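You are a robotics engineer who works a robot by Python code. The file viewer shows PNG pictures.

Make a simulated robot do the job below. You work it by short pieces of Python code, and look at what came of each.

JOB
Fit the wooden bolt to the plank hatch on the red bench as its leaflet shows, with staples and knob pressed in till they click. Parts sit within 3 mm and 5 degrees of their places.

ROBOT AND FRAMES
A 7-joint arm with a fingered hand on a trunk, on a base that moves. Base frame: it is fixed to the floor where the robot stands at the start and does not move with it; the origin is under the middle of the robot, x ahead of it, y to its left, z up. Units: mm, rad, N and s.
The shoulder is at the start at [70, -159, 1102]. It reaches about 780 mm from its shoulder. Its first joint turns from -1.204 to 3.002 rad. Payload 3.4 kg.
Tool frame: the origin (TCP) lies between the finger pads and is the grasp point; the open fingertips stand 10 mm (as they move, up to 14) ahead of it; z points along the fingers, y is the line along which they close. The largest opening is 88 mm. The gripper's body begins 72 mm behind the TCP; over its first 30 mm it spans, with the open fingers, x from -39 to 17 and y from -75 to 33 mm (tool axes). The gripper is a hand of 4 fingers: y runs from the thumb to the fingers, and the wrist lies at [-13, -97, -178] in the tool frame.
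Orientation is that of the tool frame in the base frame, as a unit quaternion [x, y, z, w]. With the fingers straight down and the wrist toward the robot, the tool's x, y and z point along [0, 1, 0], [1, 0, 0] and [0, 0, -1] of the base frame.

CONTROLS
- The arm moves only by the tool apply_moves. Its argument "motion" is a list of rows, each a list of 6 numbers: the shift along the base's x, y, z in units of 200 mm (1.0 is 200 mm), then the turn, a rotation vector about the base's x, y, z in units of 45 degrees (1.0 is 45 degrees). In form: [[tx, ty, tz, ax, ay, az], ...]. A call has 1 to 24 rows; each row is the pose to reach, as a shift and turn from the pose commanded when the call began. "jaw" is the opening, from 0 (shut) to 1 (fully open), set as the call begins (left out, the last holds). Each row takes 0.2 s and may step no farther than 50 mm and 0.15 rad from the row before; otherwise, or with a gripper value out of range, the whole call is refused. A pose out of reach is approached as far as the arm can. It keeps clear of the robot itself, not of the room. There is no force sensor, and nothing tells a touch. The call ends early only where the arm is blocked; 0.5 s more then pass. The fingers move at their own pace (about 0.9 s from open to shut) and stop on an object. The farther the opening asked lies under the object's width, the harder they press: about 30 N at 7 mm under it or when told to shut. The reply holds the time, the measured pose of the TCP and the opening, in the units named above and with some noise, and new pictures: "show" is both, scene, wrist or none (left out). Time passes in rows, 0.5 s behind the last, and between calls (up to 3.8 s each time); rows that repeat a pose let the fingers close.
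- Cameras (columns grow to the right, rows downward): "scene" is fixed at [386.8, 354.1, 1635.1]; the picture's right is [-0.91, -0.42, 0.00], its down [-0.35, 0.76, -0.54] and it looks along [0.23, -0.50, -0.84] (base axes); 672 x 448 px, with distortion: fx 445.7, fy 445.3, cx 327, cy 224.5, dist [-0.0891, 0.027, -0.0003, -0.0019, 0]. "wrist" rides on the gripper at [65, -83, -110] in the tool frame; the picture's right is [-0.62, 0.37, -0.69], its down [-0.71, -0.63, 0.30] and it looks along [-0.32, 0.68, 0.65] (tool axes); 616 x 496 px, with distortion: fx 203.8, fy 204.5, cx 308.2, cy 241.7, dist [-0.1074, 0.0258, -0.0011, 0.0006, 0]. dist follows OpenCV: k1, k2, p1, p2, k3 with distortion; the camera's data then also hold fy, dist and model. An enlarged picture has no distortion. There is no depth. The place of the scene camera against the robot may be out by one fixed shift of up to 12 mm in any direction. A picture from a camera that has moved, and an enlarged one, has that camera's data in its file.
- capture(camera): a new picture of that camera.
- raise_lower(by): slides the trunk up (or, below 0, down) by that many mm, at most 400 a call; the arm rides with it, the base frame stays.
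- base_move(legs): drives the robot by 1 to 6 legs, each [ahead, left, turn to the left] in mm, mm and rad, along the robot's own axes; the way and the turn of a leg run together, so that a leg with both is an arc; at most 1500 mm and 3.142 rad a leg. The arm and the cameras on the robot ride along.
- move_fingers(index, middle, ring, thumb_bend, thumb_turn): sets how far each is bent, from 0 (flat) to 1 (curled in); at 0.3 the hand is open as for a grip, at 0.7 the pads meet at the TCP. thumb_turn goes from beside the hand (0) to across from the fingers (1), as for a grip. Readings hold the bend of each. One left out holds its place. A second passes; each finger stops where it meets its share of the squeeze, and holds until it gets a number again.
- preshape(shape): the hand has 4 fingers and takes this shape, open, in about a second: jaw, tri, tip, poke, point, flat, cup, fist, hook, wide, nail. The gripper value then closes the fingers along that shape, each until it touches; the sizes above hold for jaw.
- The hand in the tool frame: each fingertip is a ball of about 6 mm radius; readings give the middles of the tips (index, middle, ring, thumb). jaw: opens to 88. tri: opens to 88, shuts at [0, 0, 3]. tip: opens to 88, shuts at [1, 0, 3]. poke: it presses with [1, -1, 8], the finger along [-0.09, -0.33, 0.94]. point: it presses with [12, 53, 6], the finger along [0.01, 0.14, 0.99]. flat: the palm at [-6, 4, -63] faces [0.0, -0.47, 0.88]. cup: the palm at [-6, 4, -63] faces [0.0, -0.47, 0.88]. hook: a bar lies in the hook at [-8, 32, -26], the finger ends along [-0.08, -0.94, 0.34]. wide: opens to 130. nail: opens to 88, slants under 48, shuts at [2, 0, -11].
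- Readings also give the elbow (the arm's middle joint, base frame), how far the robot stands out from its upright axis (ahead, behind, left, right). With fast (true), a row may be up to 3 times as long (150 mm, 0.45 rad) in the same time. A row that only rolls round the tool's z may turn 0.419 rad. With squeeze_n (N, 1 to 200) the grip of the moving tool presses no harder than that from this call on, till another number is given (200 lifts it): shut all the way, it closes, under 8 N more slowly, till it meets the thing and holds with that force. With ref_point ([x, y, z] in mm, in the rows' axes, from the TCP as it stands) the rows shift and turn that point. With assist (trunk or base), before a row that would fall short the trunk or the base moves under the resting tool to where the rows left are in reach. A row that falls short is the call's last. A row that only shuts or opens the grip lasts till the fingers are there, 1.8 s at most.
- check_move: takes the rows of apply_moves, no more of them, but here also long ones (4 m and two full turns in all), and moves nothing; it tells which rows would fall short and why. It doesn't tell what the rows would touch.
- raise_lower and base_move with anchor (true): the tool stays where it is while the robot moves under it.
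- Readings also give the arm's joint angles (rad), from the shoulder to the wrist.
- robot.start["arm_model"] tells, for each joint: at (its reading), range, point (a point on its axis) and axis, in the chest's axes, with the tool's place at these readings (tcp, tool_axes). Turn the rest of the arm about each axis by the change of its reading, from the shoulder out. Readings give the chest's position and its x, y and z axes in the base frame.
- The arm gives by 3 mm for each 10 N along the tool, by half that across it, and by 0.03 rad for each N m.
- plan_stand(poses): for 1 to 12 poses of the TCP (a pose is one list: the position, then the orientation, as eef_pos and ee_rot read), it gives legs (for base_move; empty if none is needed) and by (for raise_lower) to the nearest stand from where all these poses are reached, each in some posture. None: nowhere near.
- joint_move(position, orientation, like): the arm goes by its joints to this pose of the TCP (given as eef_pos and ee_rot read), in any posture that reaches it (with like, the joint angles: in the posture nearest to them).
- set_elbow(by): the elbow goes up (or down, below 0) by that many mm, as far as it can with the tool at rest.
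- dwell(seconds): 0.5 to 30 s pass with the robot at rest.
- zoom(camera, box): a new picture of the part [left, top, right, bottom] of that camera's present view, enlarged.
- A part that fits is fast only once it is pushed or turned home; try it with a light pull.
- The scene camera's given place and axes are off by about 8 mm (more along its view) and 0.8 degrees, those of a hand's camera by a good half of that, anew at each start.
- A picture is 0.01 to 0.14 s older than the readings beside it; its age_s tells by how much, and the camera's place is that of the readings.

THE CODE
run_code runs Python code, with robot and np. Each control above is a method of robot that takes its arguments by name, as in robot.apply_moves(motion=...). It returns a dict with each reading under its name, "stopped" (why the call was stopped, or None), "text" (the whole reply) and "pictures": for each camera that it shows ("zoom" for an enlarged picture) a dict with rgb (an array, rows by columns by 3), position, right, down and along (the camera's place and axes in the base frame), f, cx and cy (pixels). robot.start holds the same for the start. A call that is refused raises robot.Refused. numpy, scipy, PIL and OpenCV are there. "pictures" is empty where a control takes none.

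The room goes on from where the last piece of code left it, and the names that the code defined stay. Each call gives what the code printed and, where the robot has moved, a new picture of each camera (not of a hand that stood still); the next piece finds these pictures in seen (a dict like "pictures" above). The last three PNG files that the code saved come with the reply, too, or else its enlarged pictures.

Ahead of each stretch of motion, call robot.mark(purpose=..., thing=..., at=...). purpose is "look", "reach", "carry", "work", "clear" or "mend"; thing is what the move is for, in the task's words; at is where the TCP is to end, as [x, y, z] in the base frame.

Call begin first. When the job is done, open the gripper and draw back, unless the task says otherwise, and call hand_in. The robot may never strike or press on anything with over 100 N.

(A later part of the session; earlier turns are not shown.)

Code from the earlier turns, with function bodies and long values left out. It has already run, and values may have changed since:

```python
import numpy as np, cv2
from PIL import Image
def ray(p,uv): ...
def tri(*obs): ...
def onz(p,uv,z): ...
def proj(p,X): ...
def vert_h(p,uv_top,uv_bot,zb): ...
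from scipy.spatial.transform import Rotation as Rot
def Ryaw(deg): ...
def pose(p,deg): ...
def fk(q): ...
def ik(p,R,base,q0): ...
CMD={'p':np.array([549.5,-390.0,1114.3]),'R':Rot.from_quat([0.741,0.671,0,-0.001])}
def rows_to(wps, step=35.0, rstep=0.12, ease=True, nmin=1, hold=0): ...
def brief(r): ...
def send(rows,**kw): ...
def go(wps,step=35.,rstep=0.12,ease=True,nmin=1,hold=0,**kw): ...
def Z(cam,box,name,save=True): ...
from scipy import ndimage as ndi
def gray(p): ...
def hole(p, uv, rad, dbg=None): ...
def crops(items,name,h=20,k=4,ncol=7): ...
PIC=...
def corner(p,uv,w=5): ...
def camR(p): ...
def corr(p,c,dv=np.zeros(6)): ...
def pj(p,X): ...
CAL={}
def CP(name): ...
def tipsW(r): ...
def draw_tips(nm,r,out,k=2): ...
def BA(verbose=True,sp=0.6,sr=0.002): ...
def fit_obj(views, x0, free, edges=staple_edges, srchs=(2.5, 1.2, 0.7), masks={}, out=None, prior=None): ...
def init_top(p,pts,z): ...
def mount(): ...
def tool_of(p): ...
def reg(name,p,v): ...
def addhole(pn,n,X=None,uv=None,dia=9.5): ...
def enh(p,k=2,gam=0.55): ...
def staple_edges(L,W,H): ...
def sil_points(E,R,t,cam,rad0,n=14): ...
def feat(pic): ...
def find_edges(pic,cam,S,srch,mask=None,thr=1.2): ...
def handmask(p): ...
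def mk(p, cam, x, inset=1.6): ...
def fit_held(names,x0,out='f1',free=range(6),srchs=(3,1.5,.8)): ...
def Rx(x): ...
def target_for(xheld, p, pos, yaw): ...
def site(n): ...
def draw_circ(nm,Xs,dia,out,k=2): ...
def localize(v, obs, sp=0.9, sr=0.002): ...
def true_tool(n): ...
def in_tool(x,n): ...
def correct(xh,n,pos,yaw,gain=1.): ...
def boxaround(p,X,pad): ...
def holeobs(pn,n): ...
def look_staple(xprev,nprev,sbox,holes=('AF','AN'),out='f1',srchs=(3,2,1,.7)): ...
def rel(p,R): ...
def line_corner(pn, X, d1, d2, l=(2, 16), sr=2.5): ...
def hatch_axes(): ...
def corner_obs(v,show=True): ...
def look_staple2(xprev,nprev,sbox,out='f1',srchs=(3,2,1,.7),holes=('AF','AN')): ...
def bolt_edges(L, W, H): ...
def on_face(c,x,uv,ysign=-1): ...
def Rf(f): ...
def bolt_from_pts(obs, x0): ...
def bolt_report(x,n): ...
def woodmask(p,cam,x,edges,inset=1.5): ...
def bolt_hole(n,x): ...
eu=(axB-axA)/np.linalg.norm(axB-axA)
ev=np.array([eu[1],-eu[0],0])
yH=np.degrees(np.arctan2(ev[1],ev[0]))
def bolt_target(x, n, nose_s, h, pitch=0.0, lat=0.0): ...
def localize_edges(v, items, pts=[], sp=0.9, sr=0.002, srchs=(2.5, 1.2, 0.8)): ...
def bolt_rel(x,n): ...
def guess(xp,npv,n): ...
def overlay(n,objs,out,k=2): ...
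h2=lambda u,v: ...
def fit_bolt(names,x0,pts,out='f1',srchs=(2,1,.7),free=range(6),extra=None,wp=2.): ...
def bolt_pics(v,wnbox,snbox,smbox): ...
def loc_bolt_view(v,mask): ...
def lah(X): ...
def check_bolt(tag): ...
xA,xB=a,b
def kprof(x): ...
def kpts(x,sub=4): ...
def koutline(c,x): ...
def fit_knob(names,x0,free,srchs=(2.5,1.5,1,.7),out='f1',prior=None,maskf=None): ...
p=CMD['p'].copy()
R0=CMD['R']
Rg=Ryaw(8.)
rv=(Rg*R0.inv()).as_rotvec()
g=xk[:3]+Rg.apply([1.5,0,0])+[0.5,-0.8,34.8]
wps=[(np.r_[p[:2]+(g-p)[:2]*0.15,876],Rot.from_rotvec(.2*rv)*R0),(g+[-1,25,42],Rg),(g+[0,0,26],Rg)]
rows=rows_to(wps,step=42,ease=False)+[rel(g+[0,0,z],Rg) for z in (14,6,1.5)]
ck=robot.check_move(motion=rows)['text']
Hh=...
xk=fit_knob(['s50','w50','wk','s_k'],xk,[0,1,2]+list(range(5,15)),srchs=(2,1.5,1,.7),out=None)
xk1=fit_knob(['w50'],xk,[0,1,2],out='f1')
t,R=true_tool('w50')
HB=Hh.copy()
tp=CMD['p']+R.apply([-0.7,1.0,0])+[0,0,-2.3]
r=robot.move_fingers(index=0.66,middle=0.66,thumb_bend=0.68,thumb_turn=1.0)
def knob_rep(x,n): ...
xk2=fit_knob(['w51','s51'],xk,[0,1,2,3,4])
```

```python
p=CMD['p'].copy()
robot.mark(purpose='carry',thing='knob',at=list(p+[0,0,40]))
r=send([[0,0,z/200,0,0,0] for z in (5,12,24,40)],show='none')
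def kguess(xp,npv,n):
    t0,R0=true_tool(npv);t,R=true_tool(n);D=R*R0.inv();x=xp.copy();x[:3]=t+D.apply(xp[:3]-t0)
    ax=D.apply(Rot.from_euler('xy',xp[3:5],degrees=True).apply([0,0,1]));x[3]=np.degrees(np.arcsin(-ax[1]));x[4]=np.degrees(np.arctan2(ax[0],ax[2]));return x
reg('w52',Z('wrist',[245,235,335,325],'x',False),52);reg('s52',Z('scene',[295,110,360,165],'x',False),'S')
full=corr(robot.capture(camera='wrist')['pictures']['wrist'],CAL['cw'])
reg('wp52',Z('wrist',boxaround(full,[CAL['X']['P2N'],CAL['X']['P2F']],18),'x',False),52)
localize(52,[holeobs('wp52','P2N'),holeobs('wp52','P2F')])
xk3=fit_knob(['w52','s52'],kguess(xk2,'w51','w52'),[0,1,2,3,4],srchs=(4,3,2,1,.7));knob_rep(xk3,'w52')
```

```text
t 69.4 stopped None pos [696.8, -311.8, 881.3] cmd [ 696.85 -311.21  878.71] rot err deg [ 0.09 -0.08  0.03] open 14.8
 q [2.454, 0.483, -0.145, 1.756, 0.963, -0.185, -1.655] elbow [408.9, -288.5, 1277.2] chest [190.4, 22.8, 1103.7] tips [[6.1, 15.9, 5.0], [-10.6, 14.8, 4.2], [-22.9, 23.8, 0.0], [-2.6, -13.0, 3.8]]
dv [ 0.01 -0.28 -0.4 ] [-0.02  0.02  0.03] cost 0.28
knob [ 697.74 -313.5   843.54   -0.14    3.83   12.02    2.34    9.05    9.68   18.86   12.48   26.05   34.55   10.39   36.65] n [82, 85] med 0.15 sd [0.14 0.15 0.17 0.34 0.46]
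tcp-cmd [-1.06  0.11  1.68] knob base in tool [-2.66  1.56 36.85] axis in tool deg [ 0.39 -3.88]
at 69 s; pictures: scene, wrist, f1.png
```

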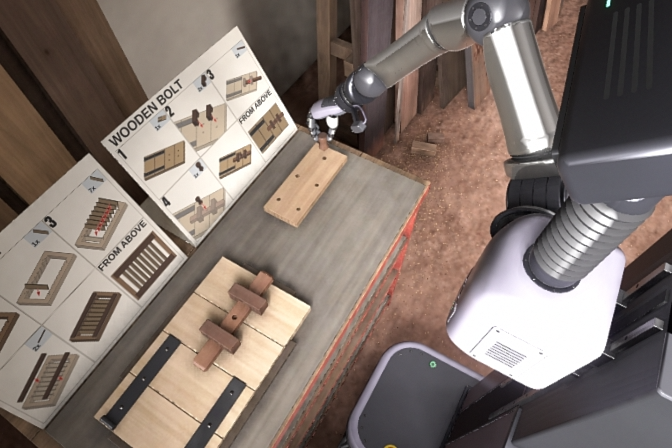

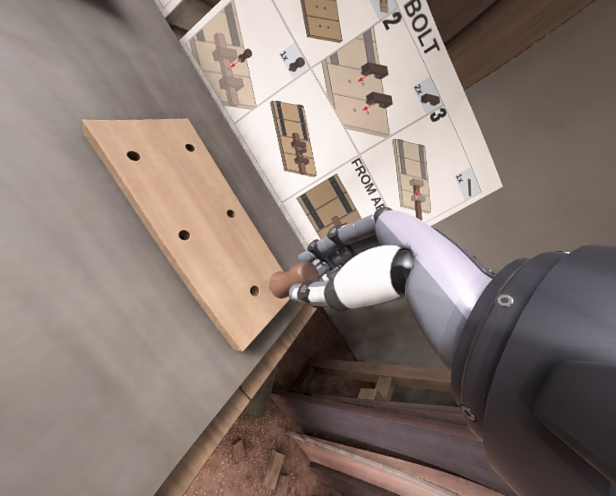

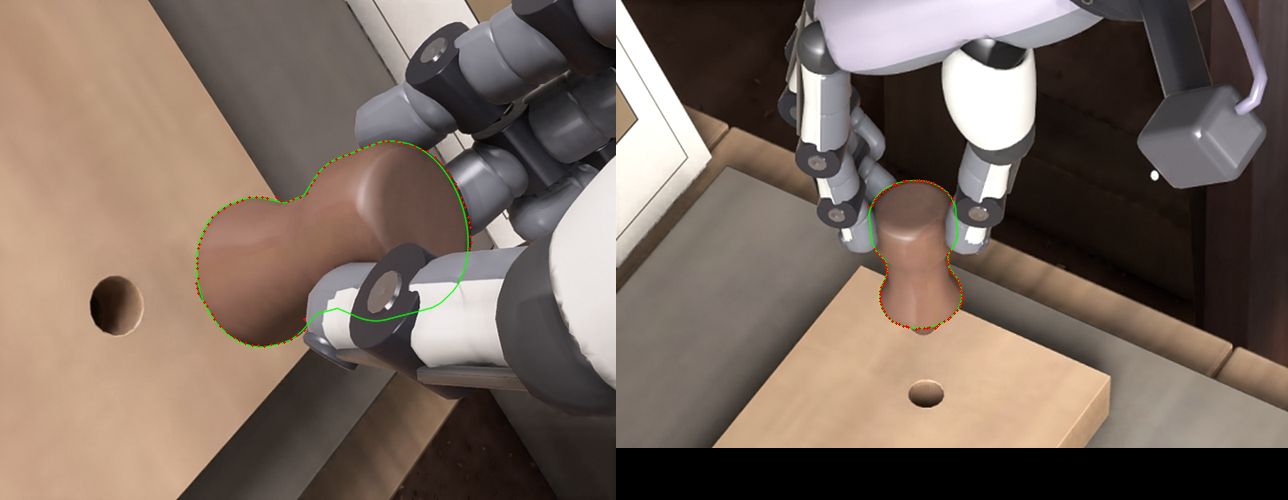

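```python
def knob_cmd(x,n,pos,dyaw=0.):
    t,R=true_tool(n);ax=Rot.from_euler('xy',x[3:5],degrees=True).apply([0,0,1])
    D=Rot.from_euler('z',dyaw,degrees=True)*Rot.from_rotvec(np.cross(ax,[0,0,1]))
    return CMD['p']+(np.array(pos)-D.apply(x[:3]-t))-t,D*CMD['R']
tp,tR=knob_cmd(xk3,'w52',HB+[0,0,17],-6);tp+=[0,-2,-0.5];print(tp)
p=CMD['p'].copy();R0=CMD['R'];rv=(tR*R0.inv()).as_rotvec()
wps=[(np.r_[p[:2]+(tp-p)[:2]*0.2,900],Rot.from_rotvec(.25*rv)*R0),(np.r_[p[:2]+(tp-p)[:2]*0.95,902],tR),(tp+[0,0,10],tR)]
rows=rows_to(wps,step=40)+[rel(tp,tR)]
ck=robot.check_move(motion=rows)['text'];print(ck)
if 'every row' in ck:
    robot.mark(purpose='carry',thing='knob',at=list(tp))
    r=send(rows,show='both')
    reg('w53',Z('wrist',[235,235,335,335],'w53'),53);reg('s53',Z('scene',[205,280,265,335],'s53'),'S')
    reg('ww53',Z('wrist',[140,150,360,370],'ww53'),53)
```

```text
[672.06 140.06 874.08]
every row is in reach
fingertips at the last pose, as now bent (base frame): [[687.0, 148.0, 871.0], [687.0, 131.0, 872.0], [696.0, 119.0, 877.0], [659.0, 139.0, 871.0]]
t 73.4 stopped None pos [671.3, 142.1, 875.2] cmd [672.06 140.06 874.08] rot err deg [-0.09  0.01  0.27] open 14.6
 q [2.171, -0.22, 0.859, 1.707, 1.276, 0.84, -1.171] elbow [481.1, -84.4, 1238.9] chest [190.4, 24.6, 1102.2] tips [[6.1, 15.9, 5.0], [-10.6, 14.8, 4.2], [-22.9, 23.8, 0.0], [-2.8, -12.0, 3.8]]
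at 73 s; pictures: scene, wrist, w53.png, s53.png, ww53.png
```

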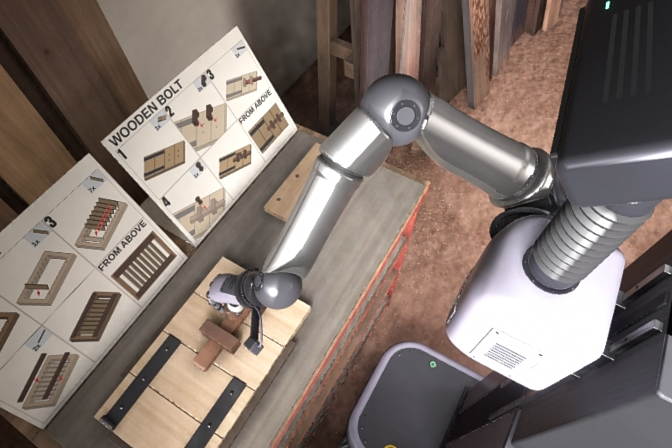

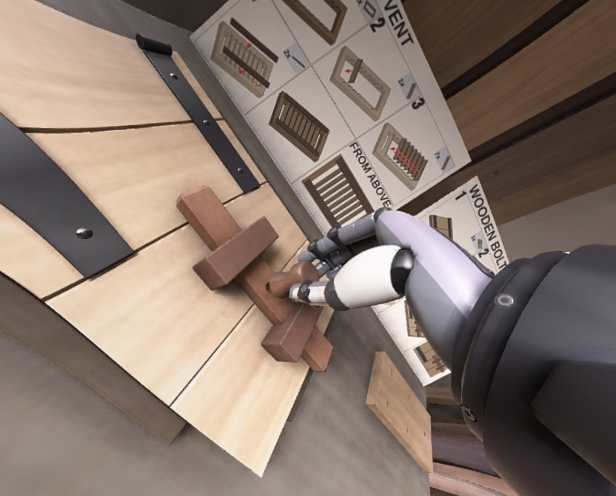

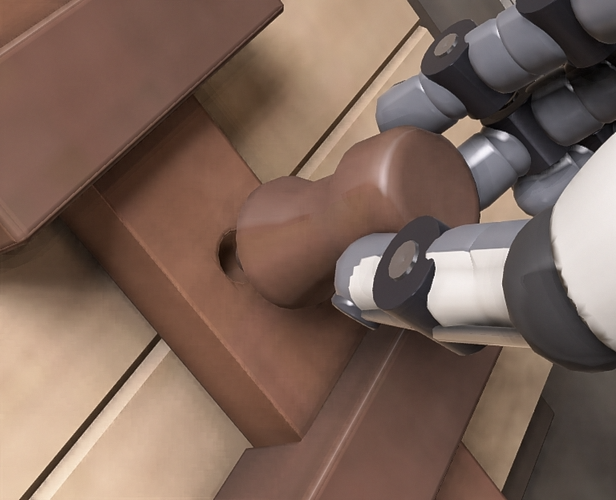

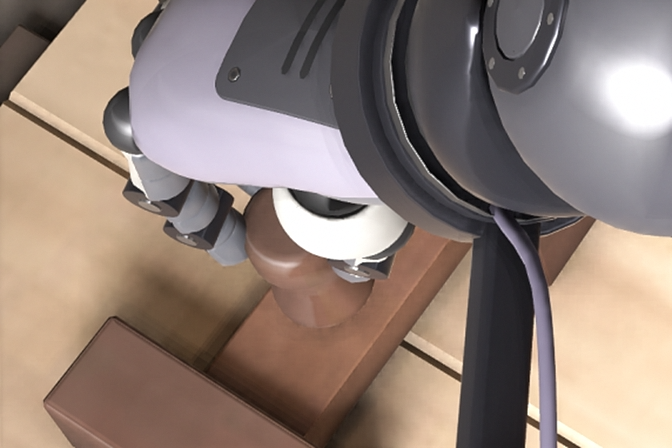

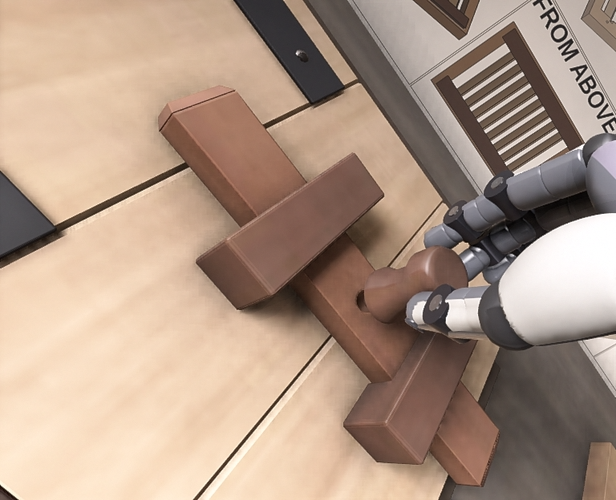

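```python
def knob_look(v,xp,npv,first=False):
    n=f'w{v}'
    if not first:
        reg(n,Z('wrist',[235,235,335,335],'x',False),v);reg(f's{v}',Z('scene',[205,280,265,335],'x',False),'S');reg(f'ww{v}',Z('wrist',[140,150,360,370],'x',False),v)
    full=corr(robot.capture(camera='wrist')['pictures']['wrist'],CAL['cw'])
    reg(f'wB{v}',Z('wrist',boxaround(full,xB[:3]+Rx(xB).apply([[-38,-13,0],[-38,13,0],[38,13,29],[38,-13,29],[-38,13,29]]),8),'x',False),v)
    reg(f'wc{v}',Z('wrist',boxaround(full,[CAL['X']['HN']],40),'x',False),v)
    PT=[(f'wc{v}',CAL['X']['HN'],line_corner(f'wc{v}',CAL['X']['HN'],ev,eu))]
    c=CP(f'ww{v}');uA=pj(c,xA[:3]+Rx(xA).apply([-18,0,15]))[0];dA=pj(c,xA[:3]+Rx(xA).apply([-38,0,15]))[0]-uA
    localize_edges(v,[(f'wB{v}',xB,None),(f'ww{v}',xA,lambda k,j,u:(u-uA)@dA<0)],PT)
    x=fit_knob([n,f's{v}'],kguess(xp,npv,n),[0,1,2,3,4],srchs=(2,1.2,.8));knob_rep(x,n)
    tip=x[:3]+Rot.from_euler('xy',x[3:5],degrees=True).apply([0,0,-11.5]);print('base-hole',x[:3]-HB,'tip-hole',tip-HB,'tilt',x[3:5])
    draw_circ(n,[HB],10.2,'t1');return x
xk4=knob_look(53,xk3,'w52',True)
```

```text
dv [-1.    1.05  0.3 ] [-0.03  0.02 -0.01] n [84, 45] med 0.065
knob [673.61 139.67 839.82  -0.38   0.22  12.02   2.34   9.05   9.68  18.86  12.48  26.05  34.55  10.39  36.65] n [82, 62] med 0.099 sd [0.14 0.1  0.21 0.28 0.37]
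tcp-cmd [-2.14  2.24  1.41] knob base in tool [-2.47  1.21 35.85] axis in tool deg [ 0.11 -4.03]
base-hole [-1.53  0.26 17.2 ] tip-hole [-1.57  0.19  5.7 ] tilt [-0.38  0.22]
at 73 s; pictures: f1.png, t1.png
```

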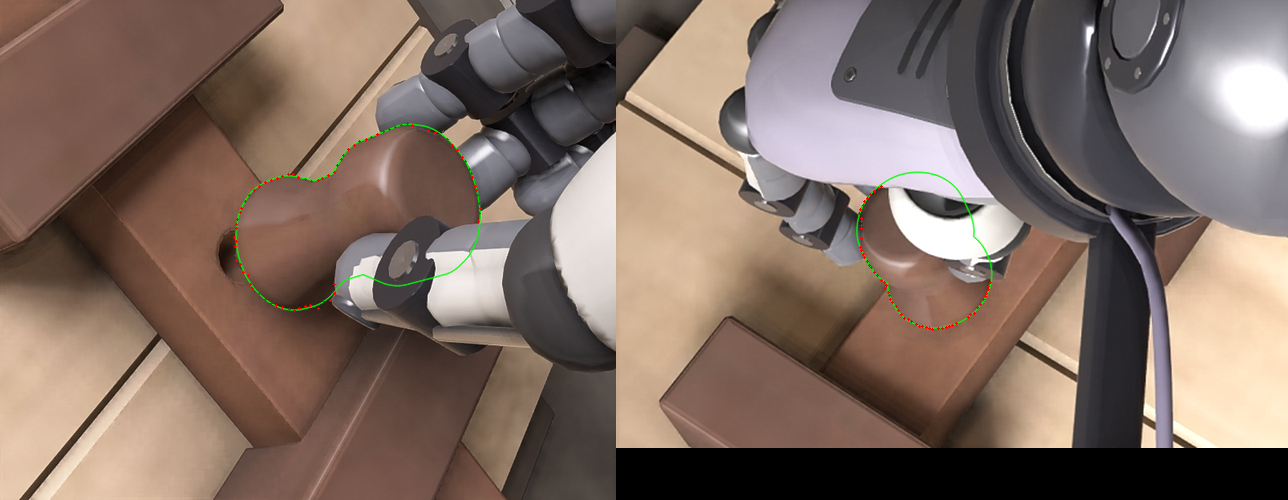

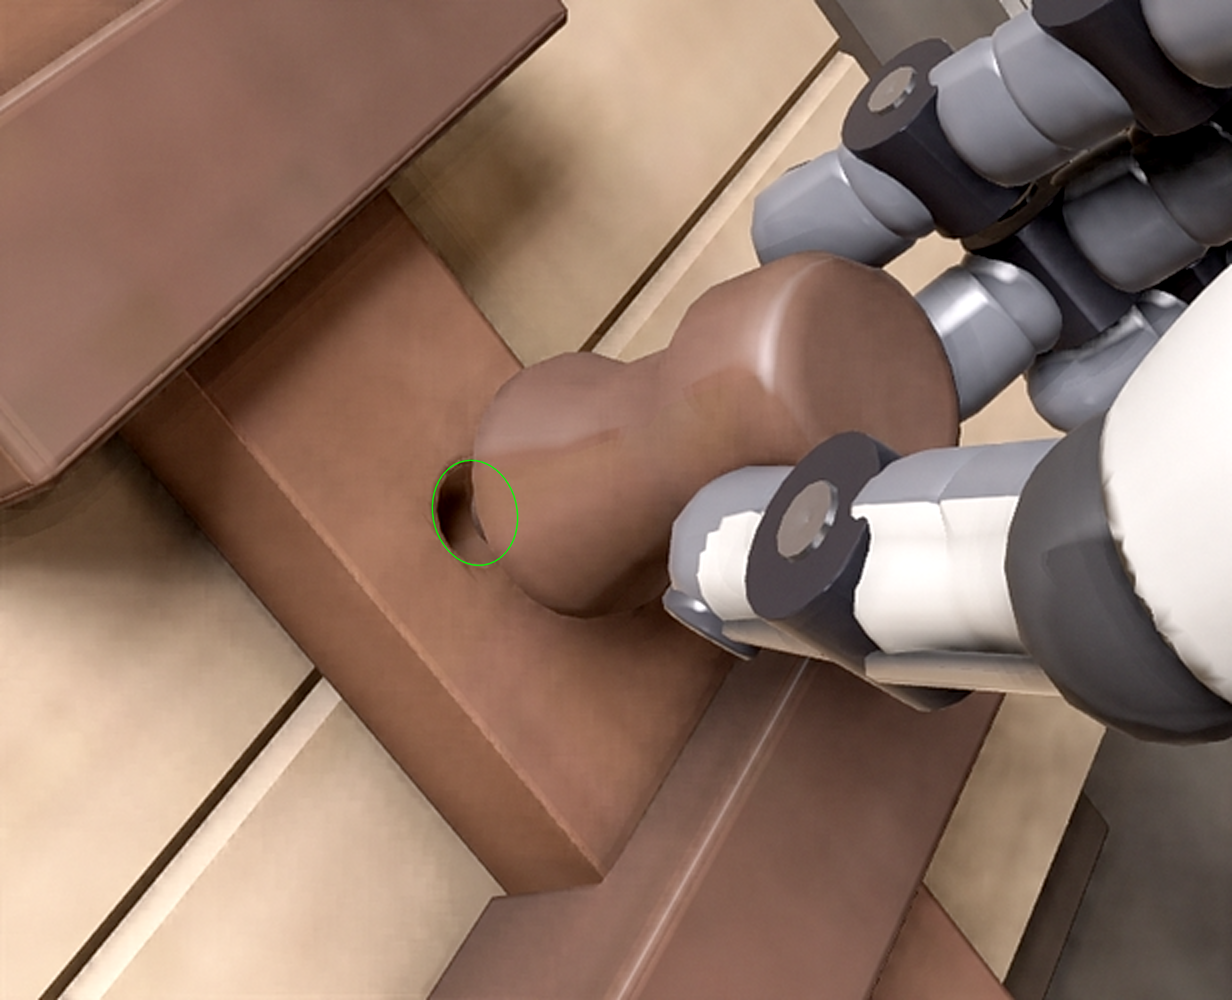

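```python
tp=CMD['p']+[1.4,-0.2,-4.5]
robot.mark(purpose='carry',thing='knob',at=list(tp))
r=send([rel(tp+[0,0,2],CMD['R']),rel(tp,CMD['R'])],show='none')
xk5=knob_look(54,xk4,'w53')
```

```text
t 74.1 stopped None pos [672.1, 139.4, 870.1] cmd [673.46 139.86 869.58] rot err deg [-0.09  0.01  0.27] open 14.6
 q [2.157, -0.223, 0.848, 1.7, 1.26, 0.834, -1.161] elbow [483.1, -80.9, 1233.8] chest [190.4, 24.7, 1102.2] tips [[6.1, 15.9, 5.0], [-10.6, 14.8, 4.2], [-22.9, 23.8, 0.0], [-2.8, -12.0, 3.8]]
dv [-0.88  0.02  0.6 ] [-0.07  0.02 -0.07] n [84, 45] med 0.047
knob [675.19 138.67 834.35  -0.32   0.13  12.02   2.34   9.05   9.68  18.86  12.48  26.05  34.55  10.39  36.65] n [81, 64] med 0.097 sd [0.14 0.1  0.22 0.28 0.4 ]
tcp-cmd [-2.08  1.46  0.52] knob base in tool [-2.5   1.28 35.94] axis in tool deg [ 0.16 -4.01]
base-hole [ 0.05 -0.73 11.73] tip-hole [ 0.03 -0.8   0.23] tilt [-0.32  0.13]
at 74 s; pictures: scene, wrist, f1.png, t1.png
```

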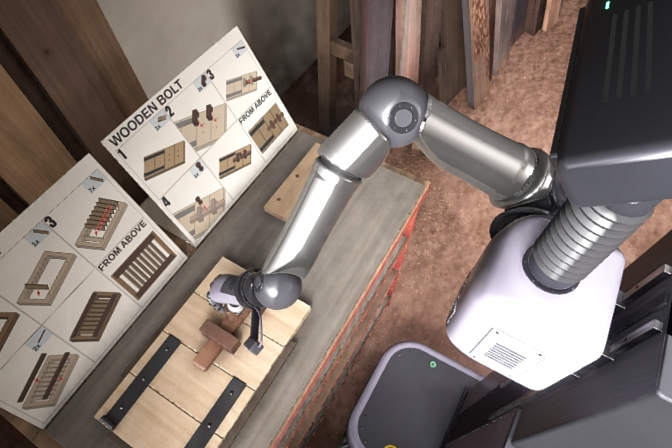

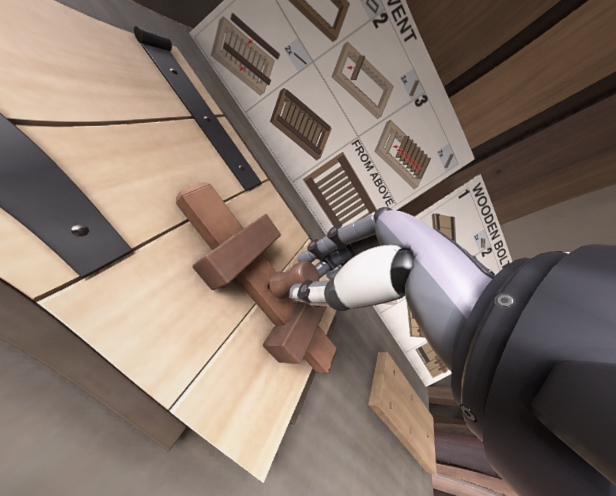

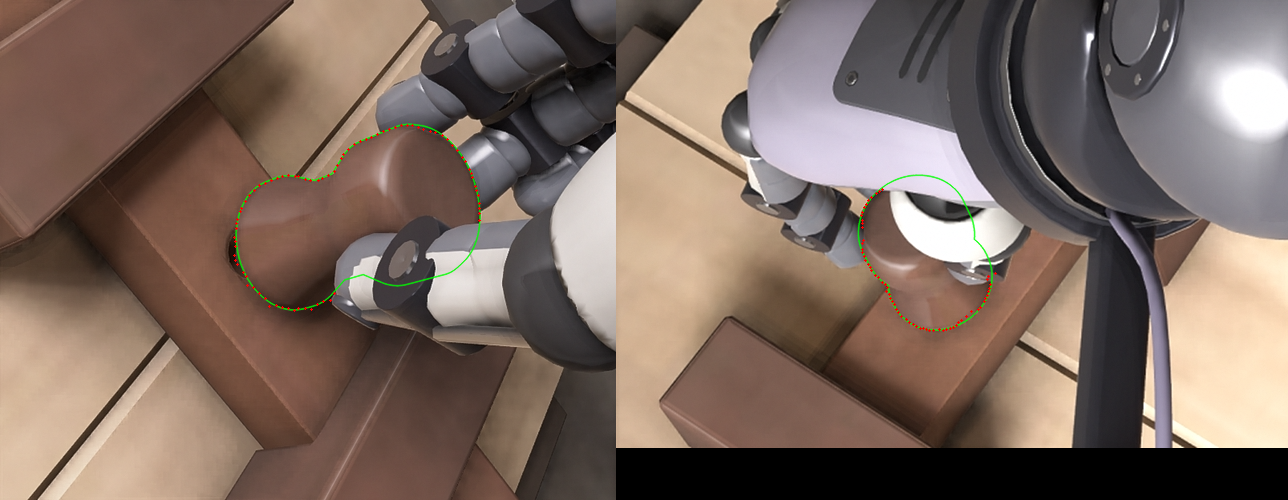

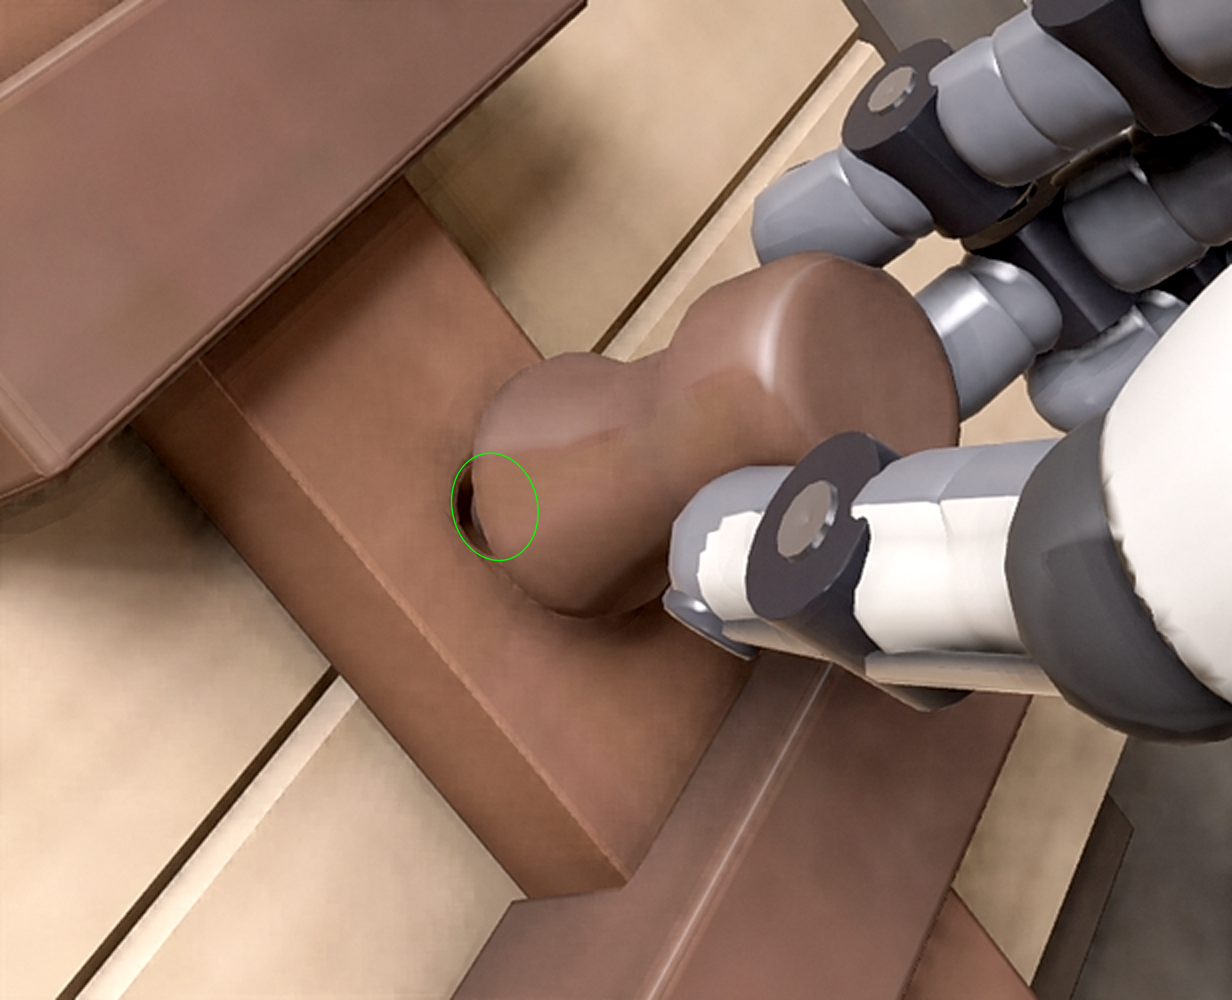

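```python
tp=CMD['p']+[0,0.6,0]
robot.mark(purpose='work',thing='knob',at=list(tp-[0,0,10]))
r=send([rel(tp-[0,0,z],CMD['R']) for z in (0.5,2,4.5,7.5,10)],show='none')
xk6=knob_look(55,xk5,'w54')
```

```text
t 75.5 stopped None pos [673.1, 142.6, 861.6] cmd [673.46 140.46 859.58] rot err deg [-0.09  0.    0.35] open 14.5
 q [2.135, -0.239, 0.834, 1.684, 1.244, 0.831, -1.145] elbow [486.3, -76.4, 1227.5] chest [190.2, 24.6, 1102.2] tips [[6.1, 15.9, 5.0], [-10.6, 14.8, 4.2], [-22.9, 23.8, 0.0], [-2.8, -12.0, 3.8]]
dv [-0.68 -0.44  0.26] [-0.07  0.   -0.04] n [84, 45] med 0.052
knob [675.63 139.52 825.12  -1.1    0.76  12.02   2.34   9.05   9.68  18.86  12.48  26.05  34.55  10.39  36.65] n [82, 64] med 0.125 sd [0.15 0.1  0.23 0.31 0.4 ]
tcp-cmd [-1.35  2.14  1.21] knob base in tool [-2.86  1.   35.85] axis in tool deg [-0.51 -4.62]
base-hole [0.49 0.12 2.5 ] tip-hole [ 0.34 -0.1  -9.  ] tilt [-1.1   0.76]
at 75 s; pictures: scene, wrist, f1.png, t1.png
```

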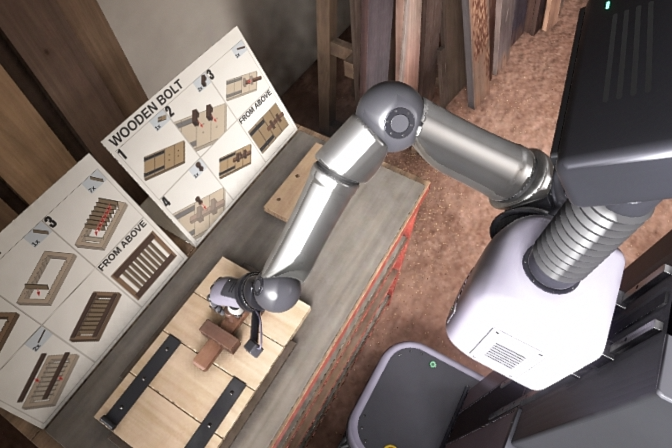

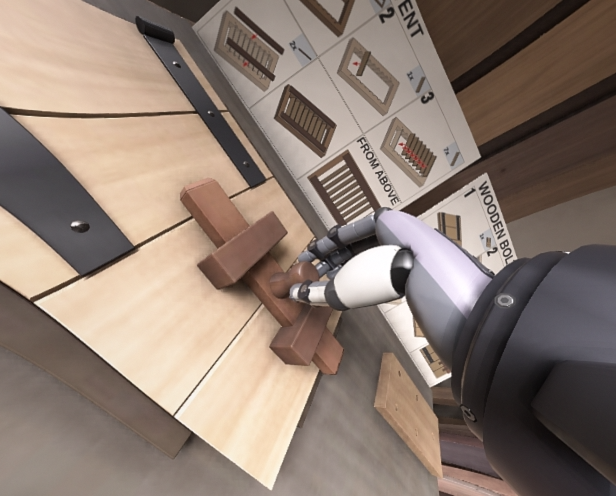

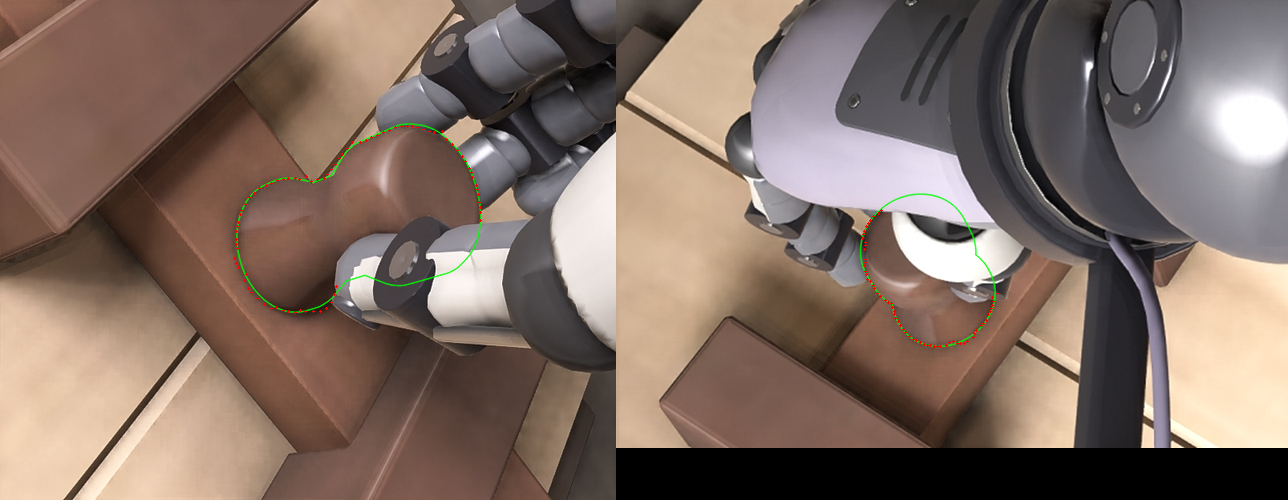

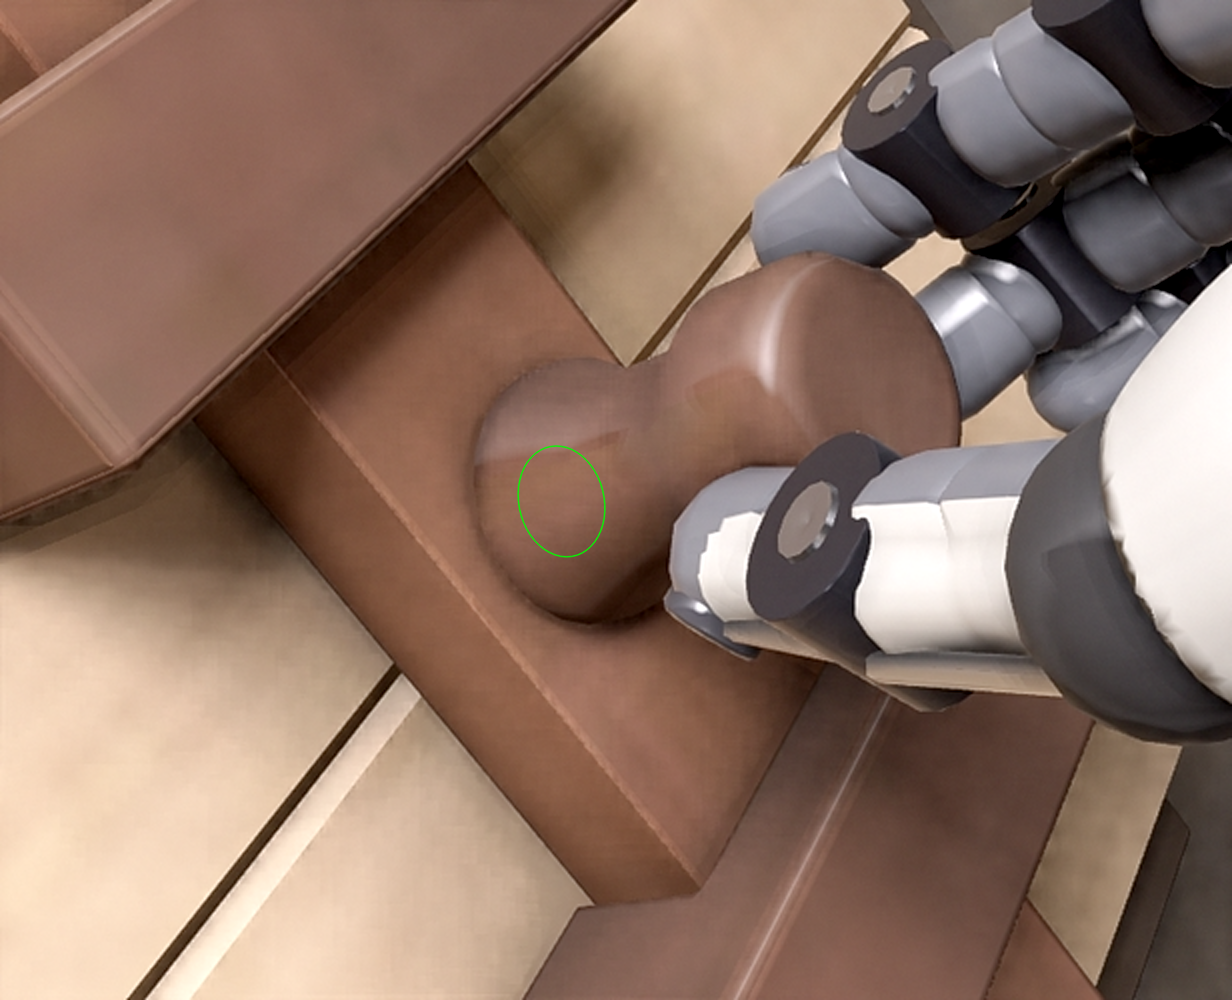

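```python
p=CMD['p'].copy()
robot.mark(purpose='work',thing='knob',at=list(p+[-1.5,-0.7,-10.5]))
r=send([rel(p+np.array([-1.5,-0.7,0])*min(1,z/8)-[0,0,z],CMD['R']) for z in (2,4,6.5,8.5,10.5)],show='none')
xk7=knob_look(56,xk6,'w55')
```

```text
t 77.0 stopped None pos [673.8, 139.7, 855.1] cmd [671.96 139.76 849.08] rot err deg [ 0.   -0.56  0.19] open 16.7
 q [2.066, -0.197, 0.869, 1.684, 1.169, 0.895, -1.148] elbow [496.2, -86.4, 1216.3] chest [189.7, 24.0, 1103.8] tips [[5.6, 15.3, 4.6], [-10.0, 13.4, 3.9], [-22.9, 23.8, 0.0], [-0.5, -15.7, 2.0]]
dv [-0.16  0.3  -0.13] [-0.02 -0.01 -0.11] n [84, 45] med 0.06
knob [674.69 139.49 824.15  -0.17  -1.42  12.02   2.34   9.05   9.68  18.86  12.48  26.05  34.55  10.39  36.65] n [77, 57] med 0.096 sd [0.16 0.1  0.19 0.31 0.3 ]
tcp-cmd [1.42 0.5  5.16] knob base in tool [-0.54 -0.92 30.11] axis in tool deg [ 0.29 -2.79]
base-hole [-0.45  0.09  1.53] tip-hole [-0.16  0.05 -9.97] tilt [-0.17 -1.42]
at 77 s; pictures: scene, wrist, f1.png, t1.png
```

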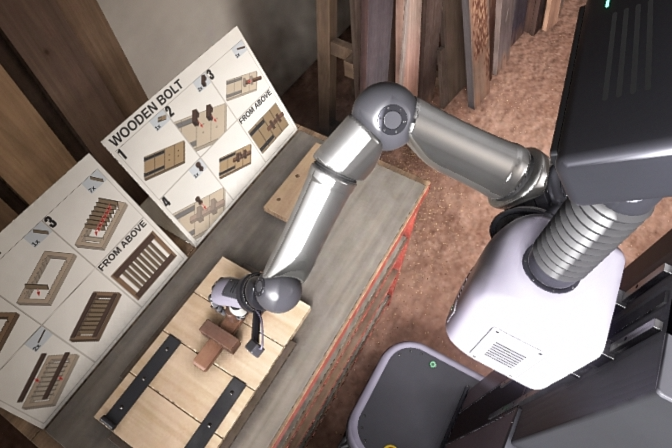

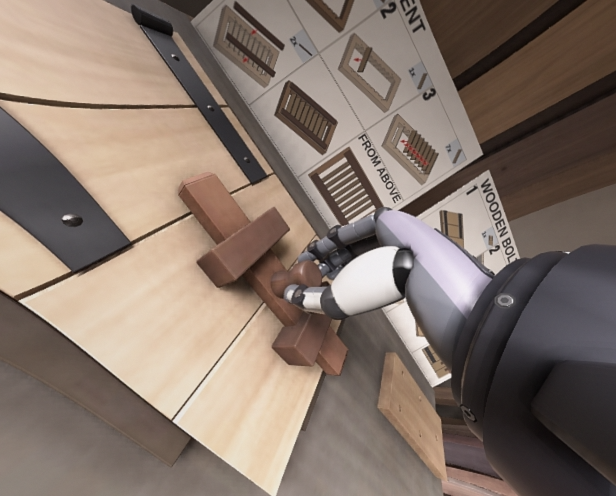

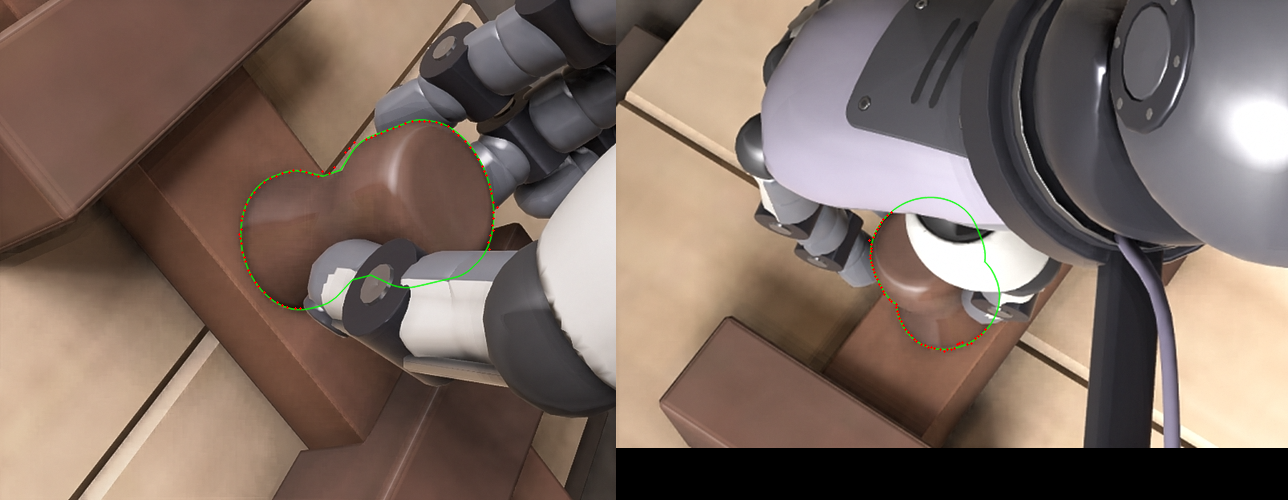

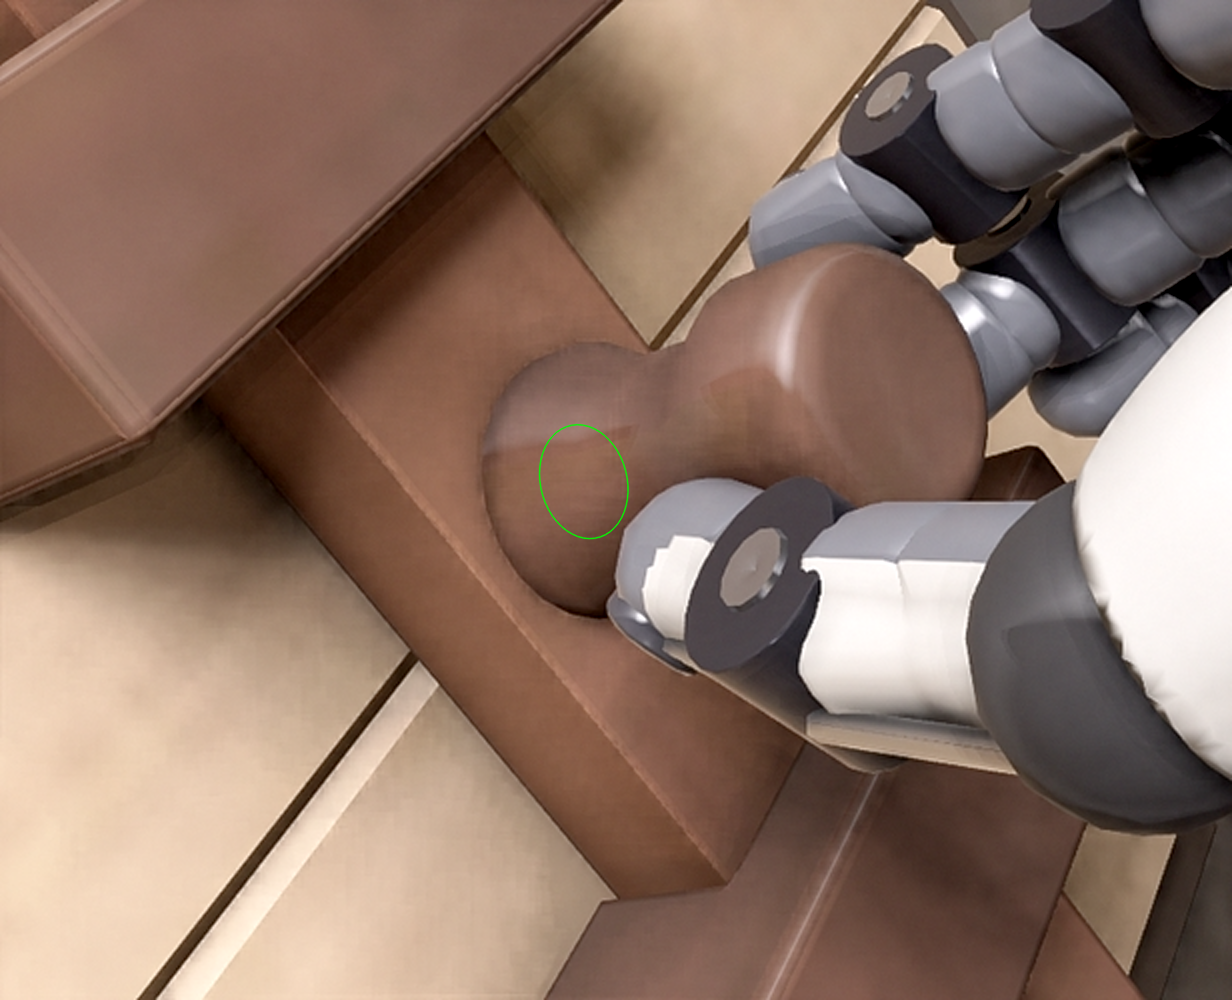

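```python
p=CMD['p'].copy()
robot.mark(purpose='work',thing='knob',at=list(p+[1.5,0,11]))
r=send([rel(p+[1.5*min(1,z/5),0,z],CMD['R']) for z in (4,7,9.5,11)],show='none')
xg=xk7.copy();xg[2]-=2
xk8=knob_look(57,xg,'w56')
```

```text
t 78.4 stopped None pos [672.6, 140.9, 859.0] cmd [673.46 139.76 860.08] rot err deg [-0.17 -0.08  0.26] open 15.6
 q [2.079, -0.192, 0.878, 1.691, 1.19, 0.894, -1.164] elbow [495.1, -91.1, 1220.7] chest [190.0, 24.4, 1103.8] tips [[6.3, 15.8, 4.8], [-10.1, 13.9, 4.9], [-22.9, 23.8, 0.0], [-1.5, -13.4, 3.4]]
dv [-1.5   0.58 -0.32] [-0.02  0.08 -0.06] n [84, 43] med 0.053
knob [674.66 140.12 824.96  -0.21  -0.44  12.02   2.34   9.05   9.68  18.86  12.48  26.05  34.55  10.39  36.65] n [86, 66] med 0.104 sd [0.13 0.1  0.19 0.28 0.28]
tcp-cmd [-1.72  1.06 -1.11] knob base in tool [-0.56  0.72 34.13] axis in tool deg [ 0.2  -3.22]
base-hole [-0.47  0.72  2.34] tip-hole [-0.39  0.68 -9.16] tilt [-0.21 -0.44]
at 78 s; pictures: scene, wrist, f1.png, t1.png
```

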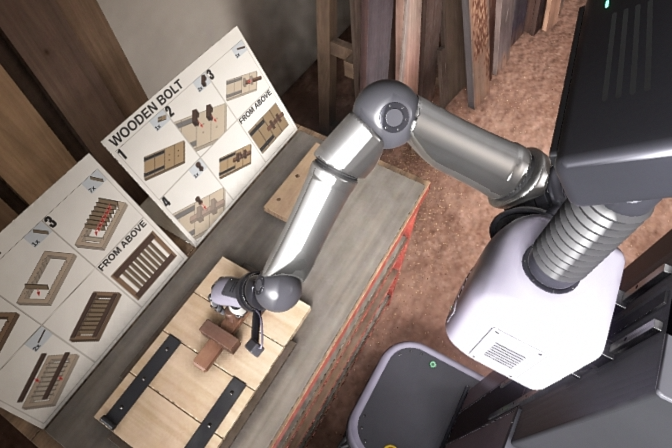

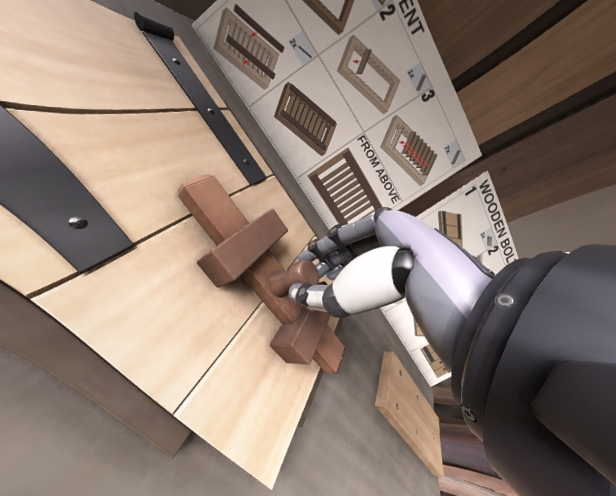

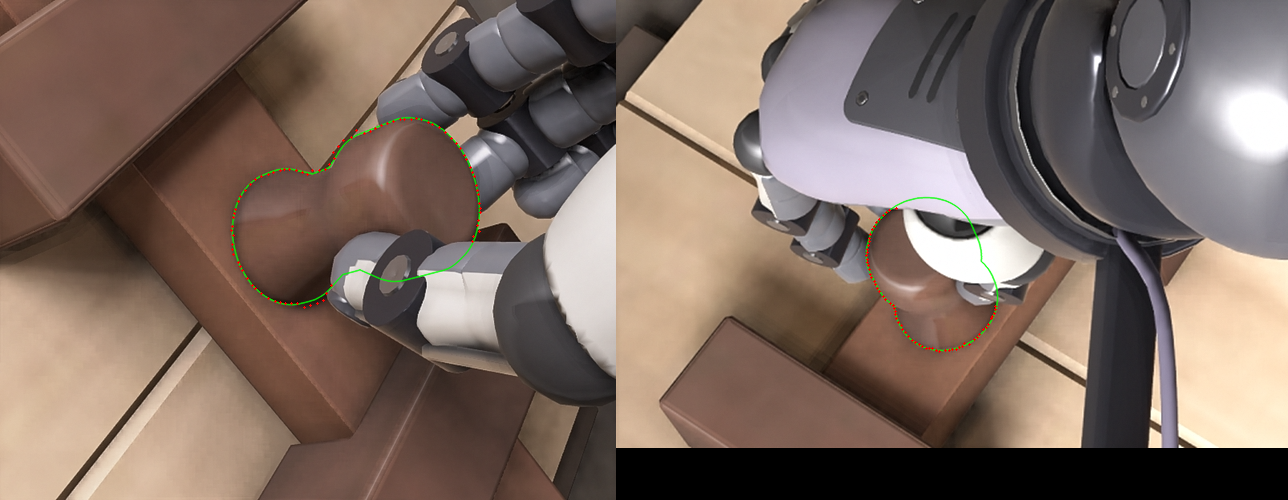

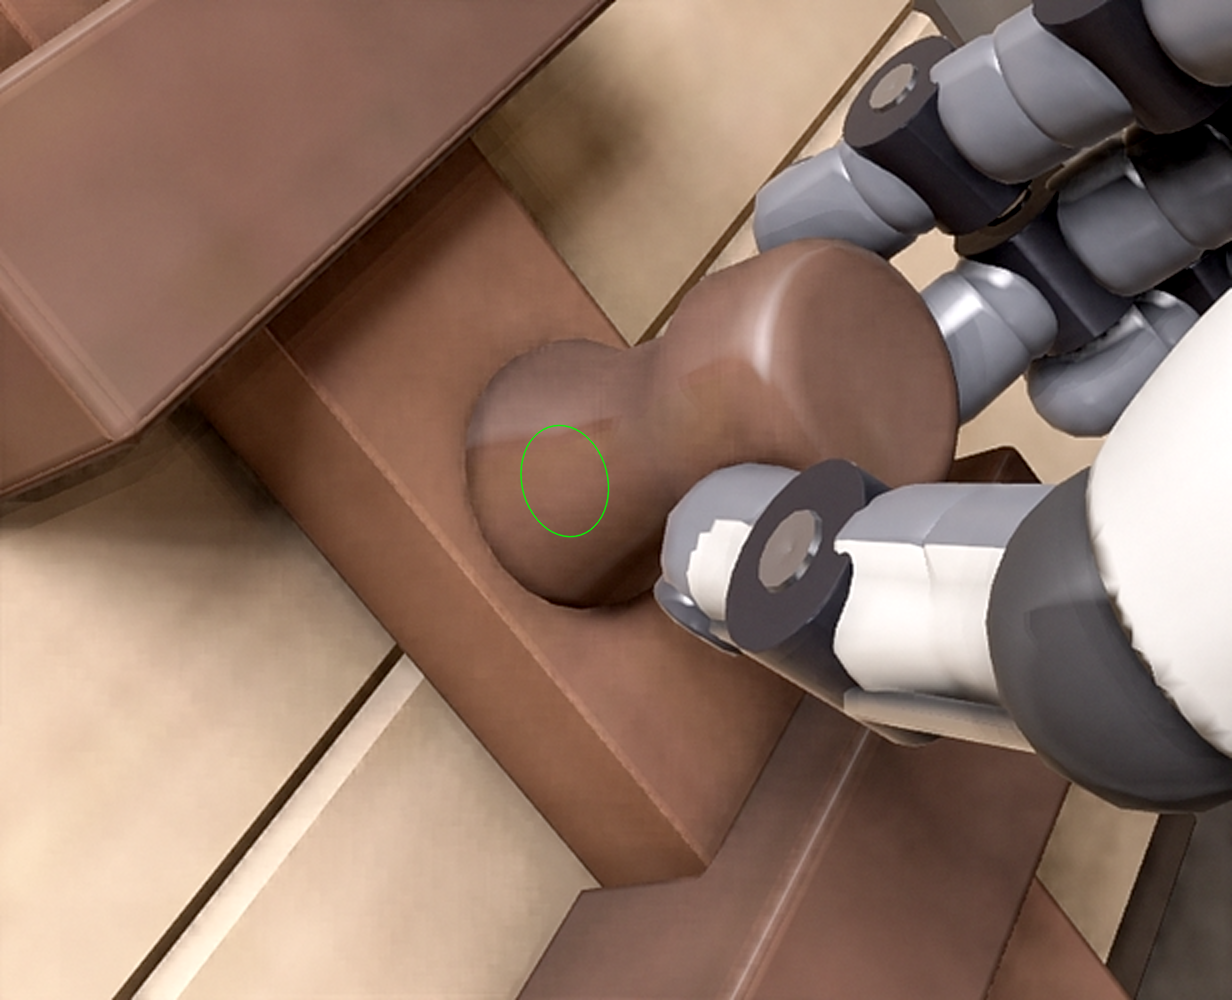

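```python
def bolt_mid_edges(L,W,H):
    ex,ey,ez=np.eye(3);E=[];w=W/2
    for s in (1,-1):
        for y0,y1 in ((-104,-66),(-14,14),(66,104)):
            E.append(((s*w,y0,H),(s*w,y1,H),s*ex,ez,1))
            if s<0: E.append(((s*w,y0,0),(s*w,y1,0),s*ex,-ez,1))
    return E
# height of the bolt's near top edge (a bright bevel line), from both cameras
def ridge(n,X0,d,ss,sr=1.6):
    c=CP(n);g=ndi.gaussian_filter(gray(PIC[n]),1.0);U=pj(c,[X0+d*s for s in ss]);tg=U[-1]-U[0];tg/=np.linalg.norm(tg);nn=np.array([-tg[1],tg[0]])
    s_=c['f']/np.linalg.norm(X0-c['position']);ts=np.arange(-sr*s_,sr*s_,.2)
    pr=np.mean([ndi.map_coordinates(g,[(u+ts[:,None]*nn)[:,1],(u+ts[:,None]*nn)[:,0]],order=1) for u in U],0)
    i=np.argmax(np.abs(np.gradient(pr)));o,r1=ray(c,U[0]+ts[i]*nn);_,r2=ray(c,U[-1]+ts[i]*nn);nrm=np.cross(r1,r2);return o,nrm/np.linalg.norm(nrm)
tiles=[]
for v in (55,56,57):
    c=CP(f's{v}');tiles.append(enh(PIC[f's{v}'],2,0.7)[520:896,400:900])
Image.fromarray(np.hstack(tiles)).save('t1.png')
for v in (53,55,56,57):
    x=fit_obj([CP(f'ww{v}')],np.r_[HB[:2],807.9,0,0,yH,225,30.8,15.2,.7],[2],edges=bolt_mid_edges,srchs=(1.5,.8),masks={0:lambda k,j,u:k in (1,)})
    c=CP(f'ww{v}')
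sN=Z('scene',[180,335,235,380],'t2')
```

```text
fit [675.14 139.4  808.93   0.     0.    -5.81 225.    30.8   15.2    0.7 ] n [65] med res 0.472 sd [0.15]
fit [675.14 139.4  808.88   0.     0.    -5.81 225.    30.8   15.2    0.7 ] n [64] med res 0.433 sd [0.12]
fit [675.14 139.4  808.62   0.     0.    -5.81 225.    30.8   15.2    0.7 ] n [64] med res 0.216 sd [0.14]
fit [675.14 139.4  808.73   0.     0.    -5.81 225.    30.8   15.2    0.7 ] n [65] med res 0.053 sd [0.08]
at 78 s; pictures: t1.png, t2.png
```

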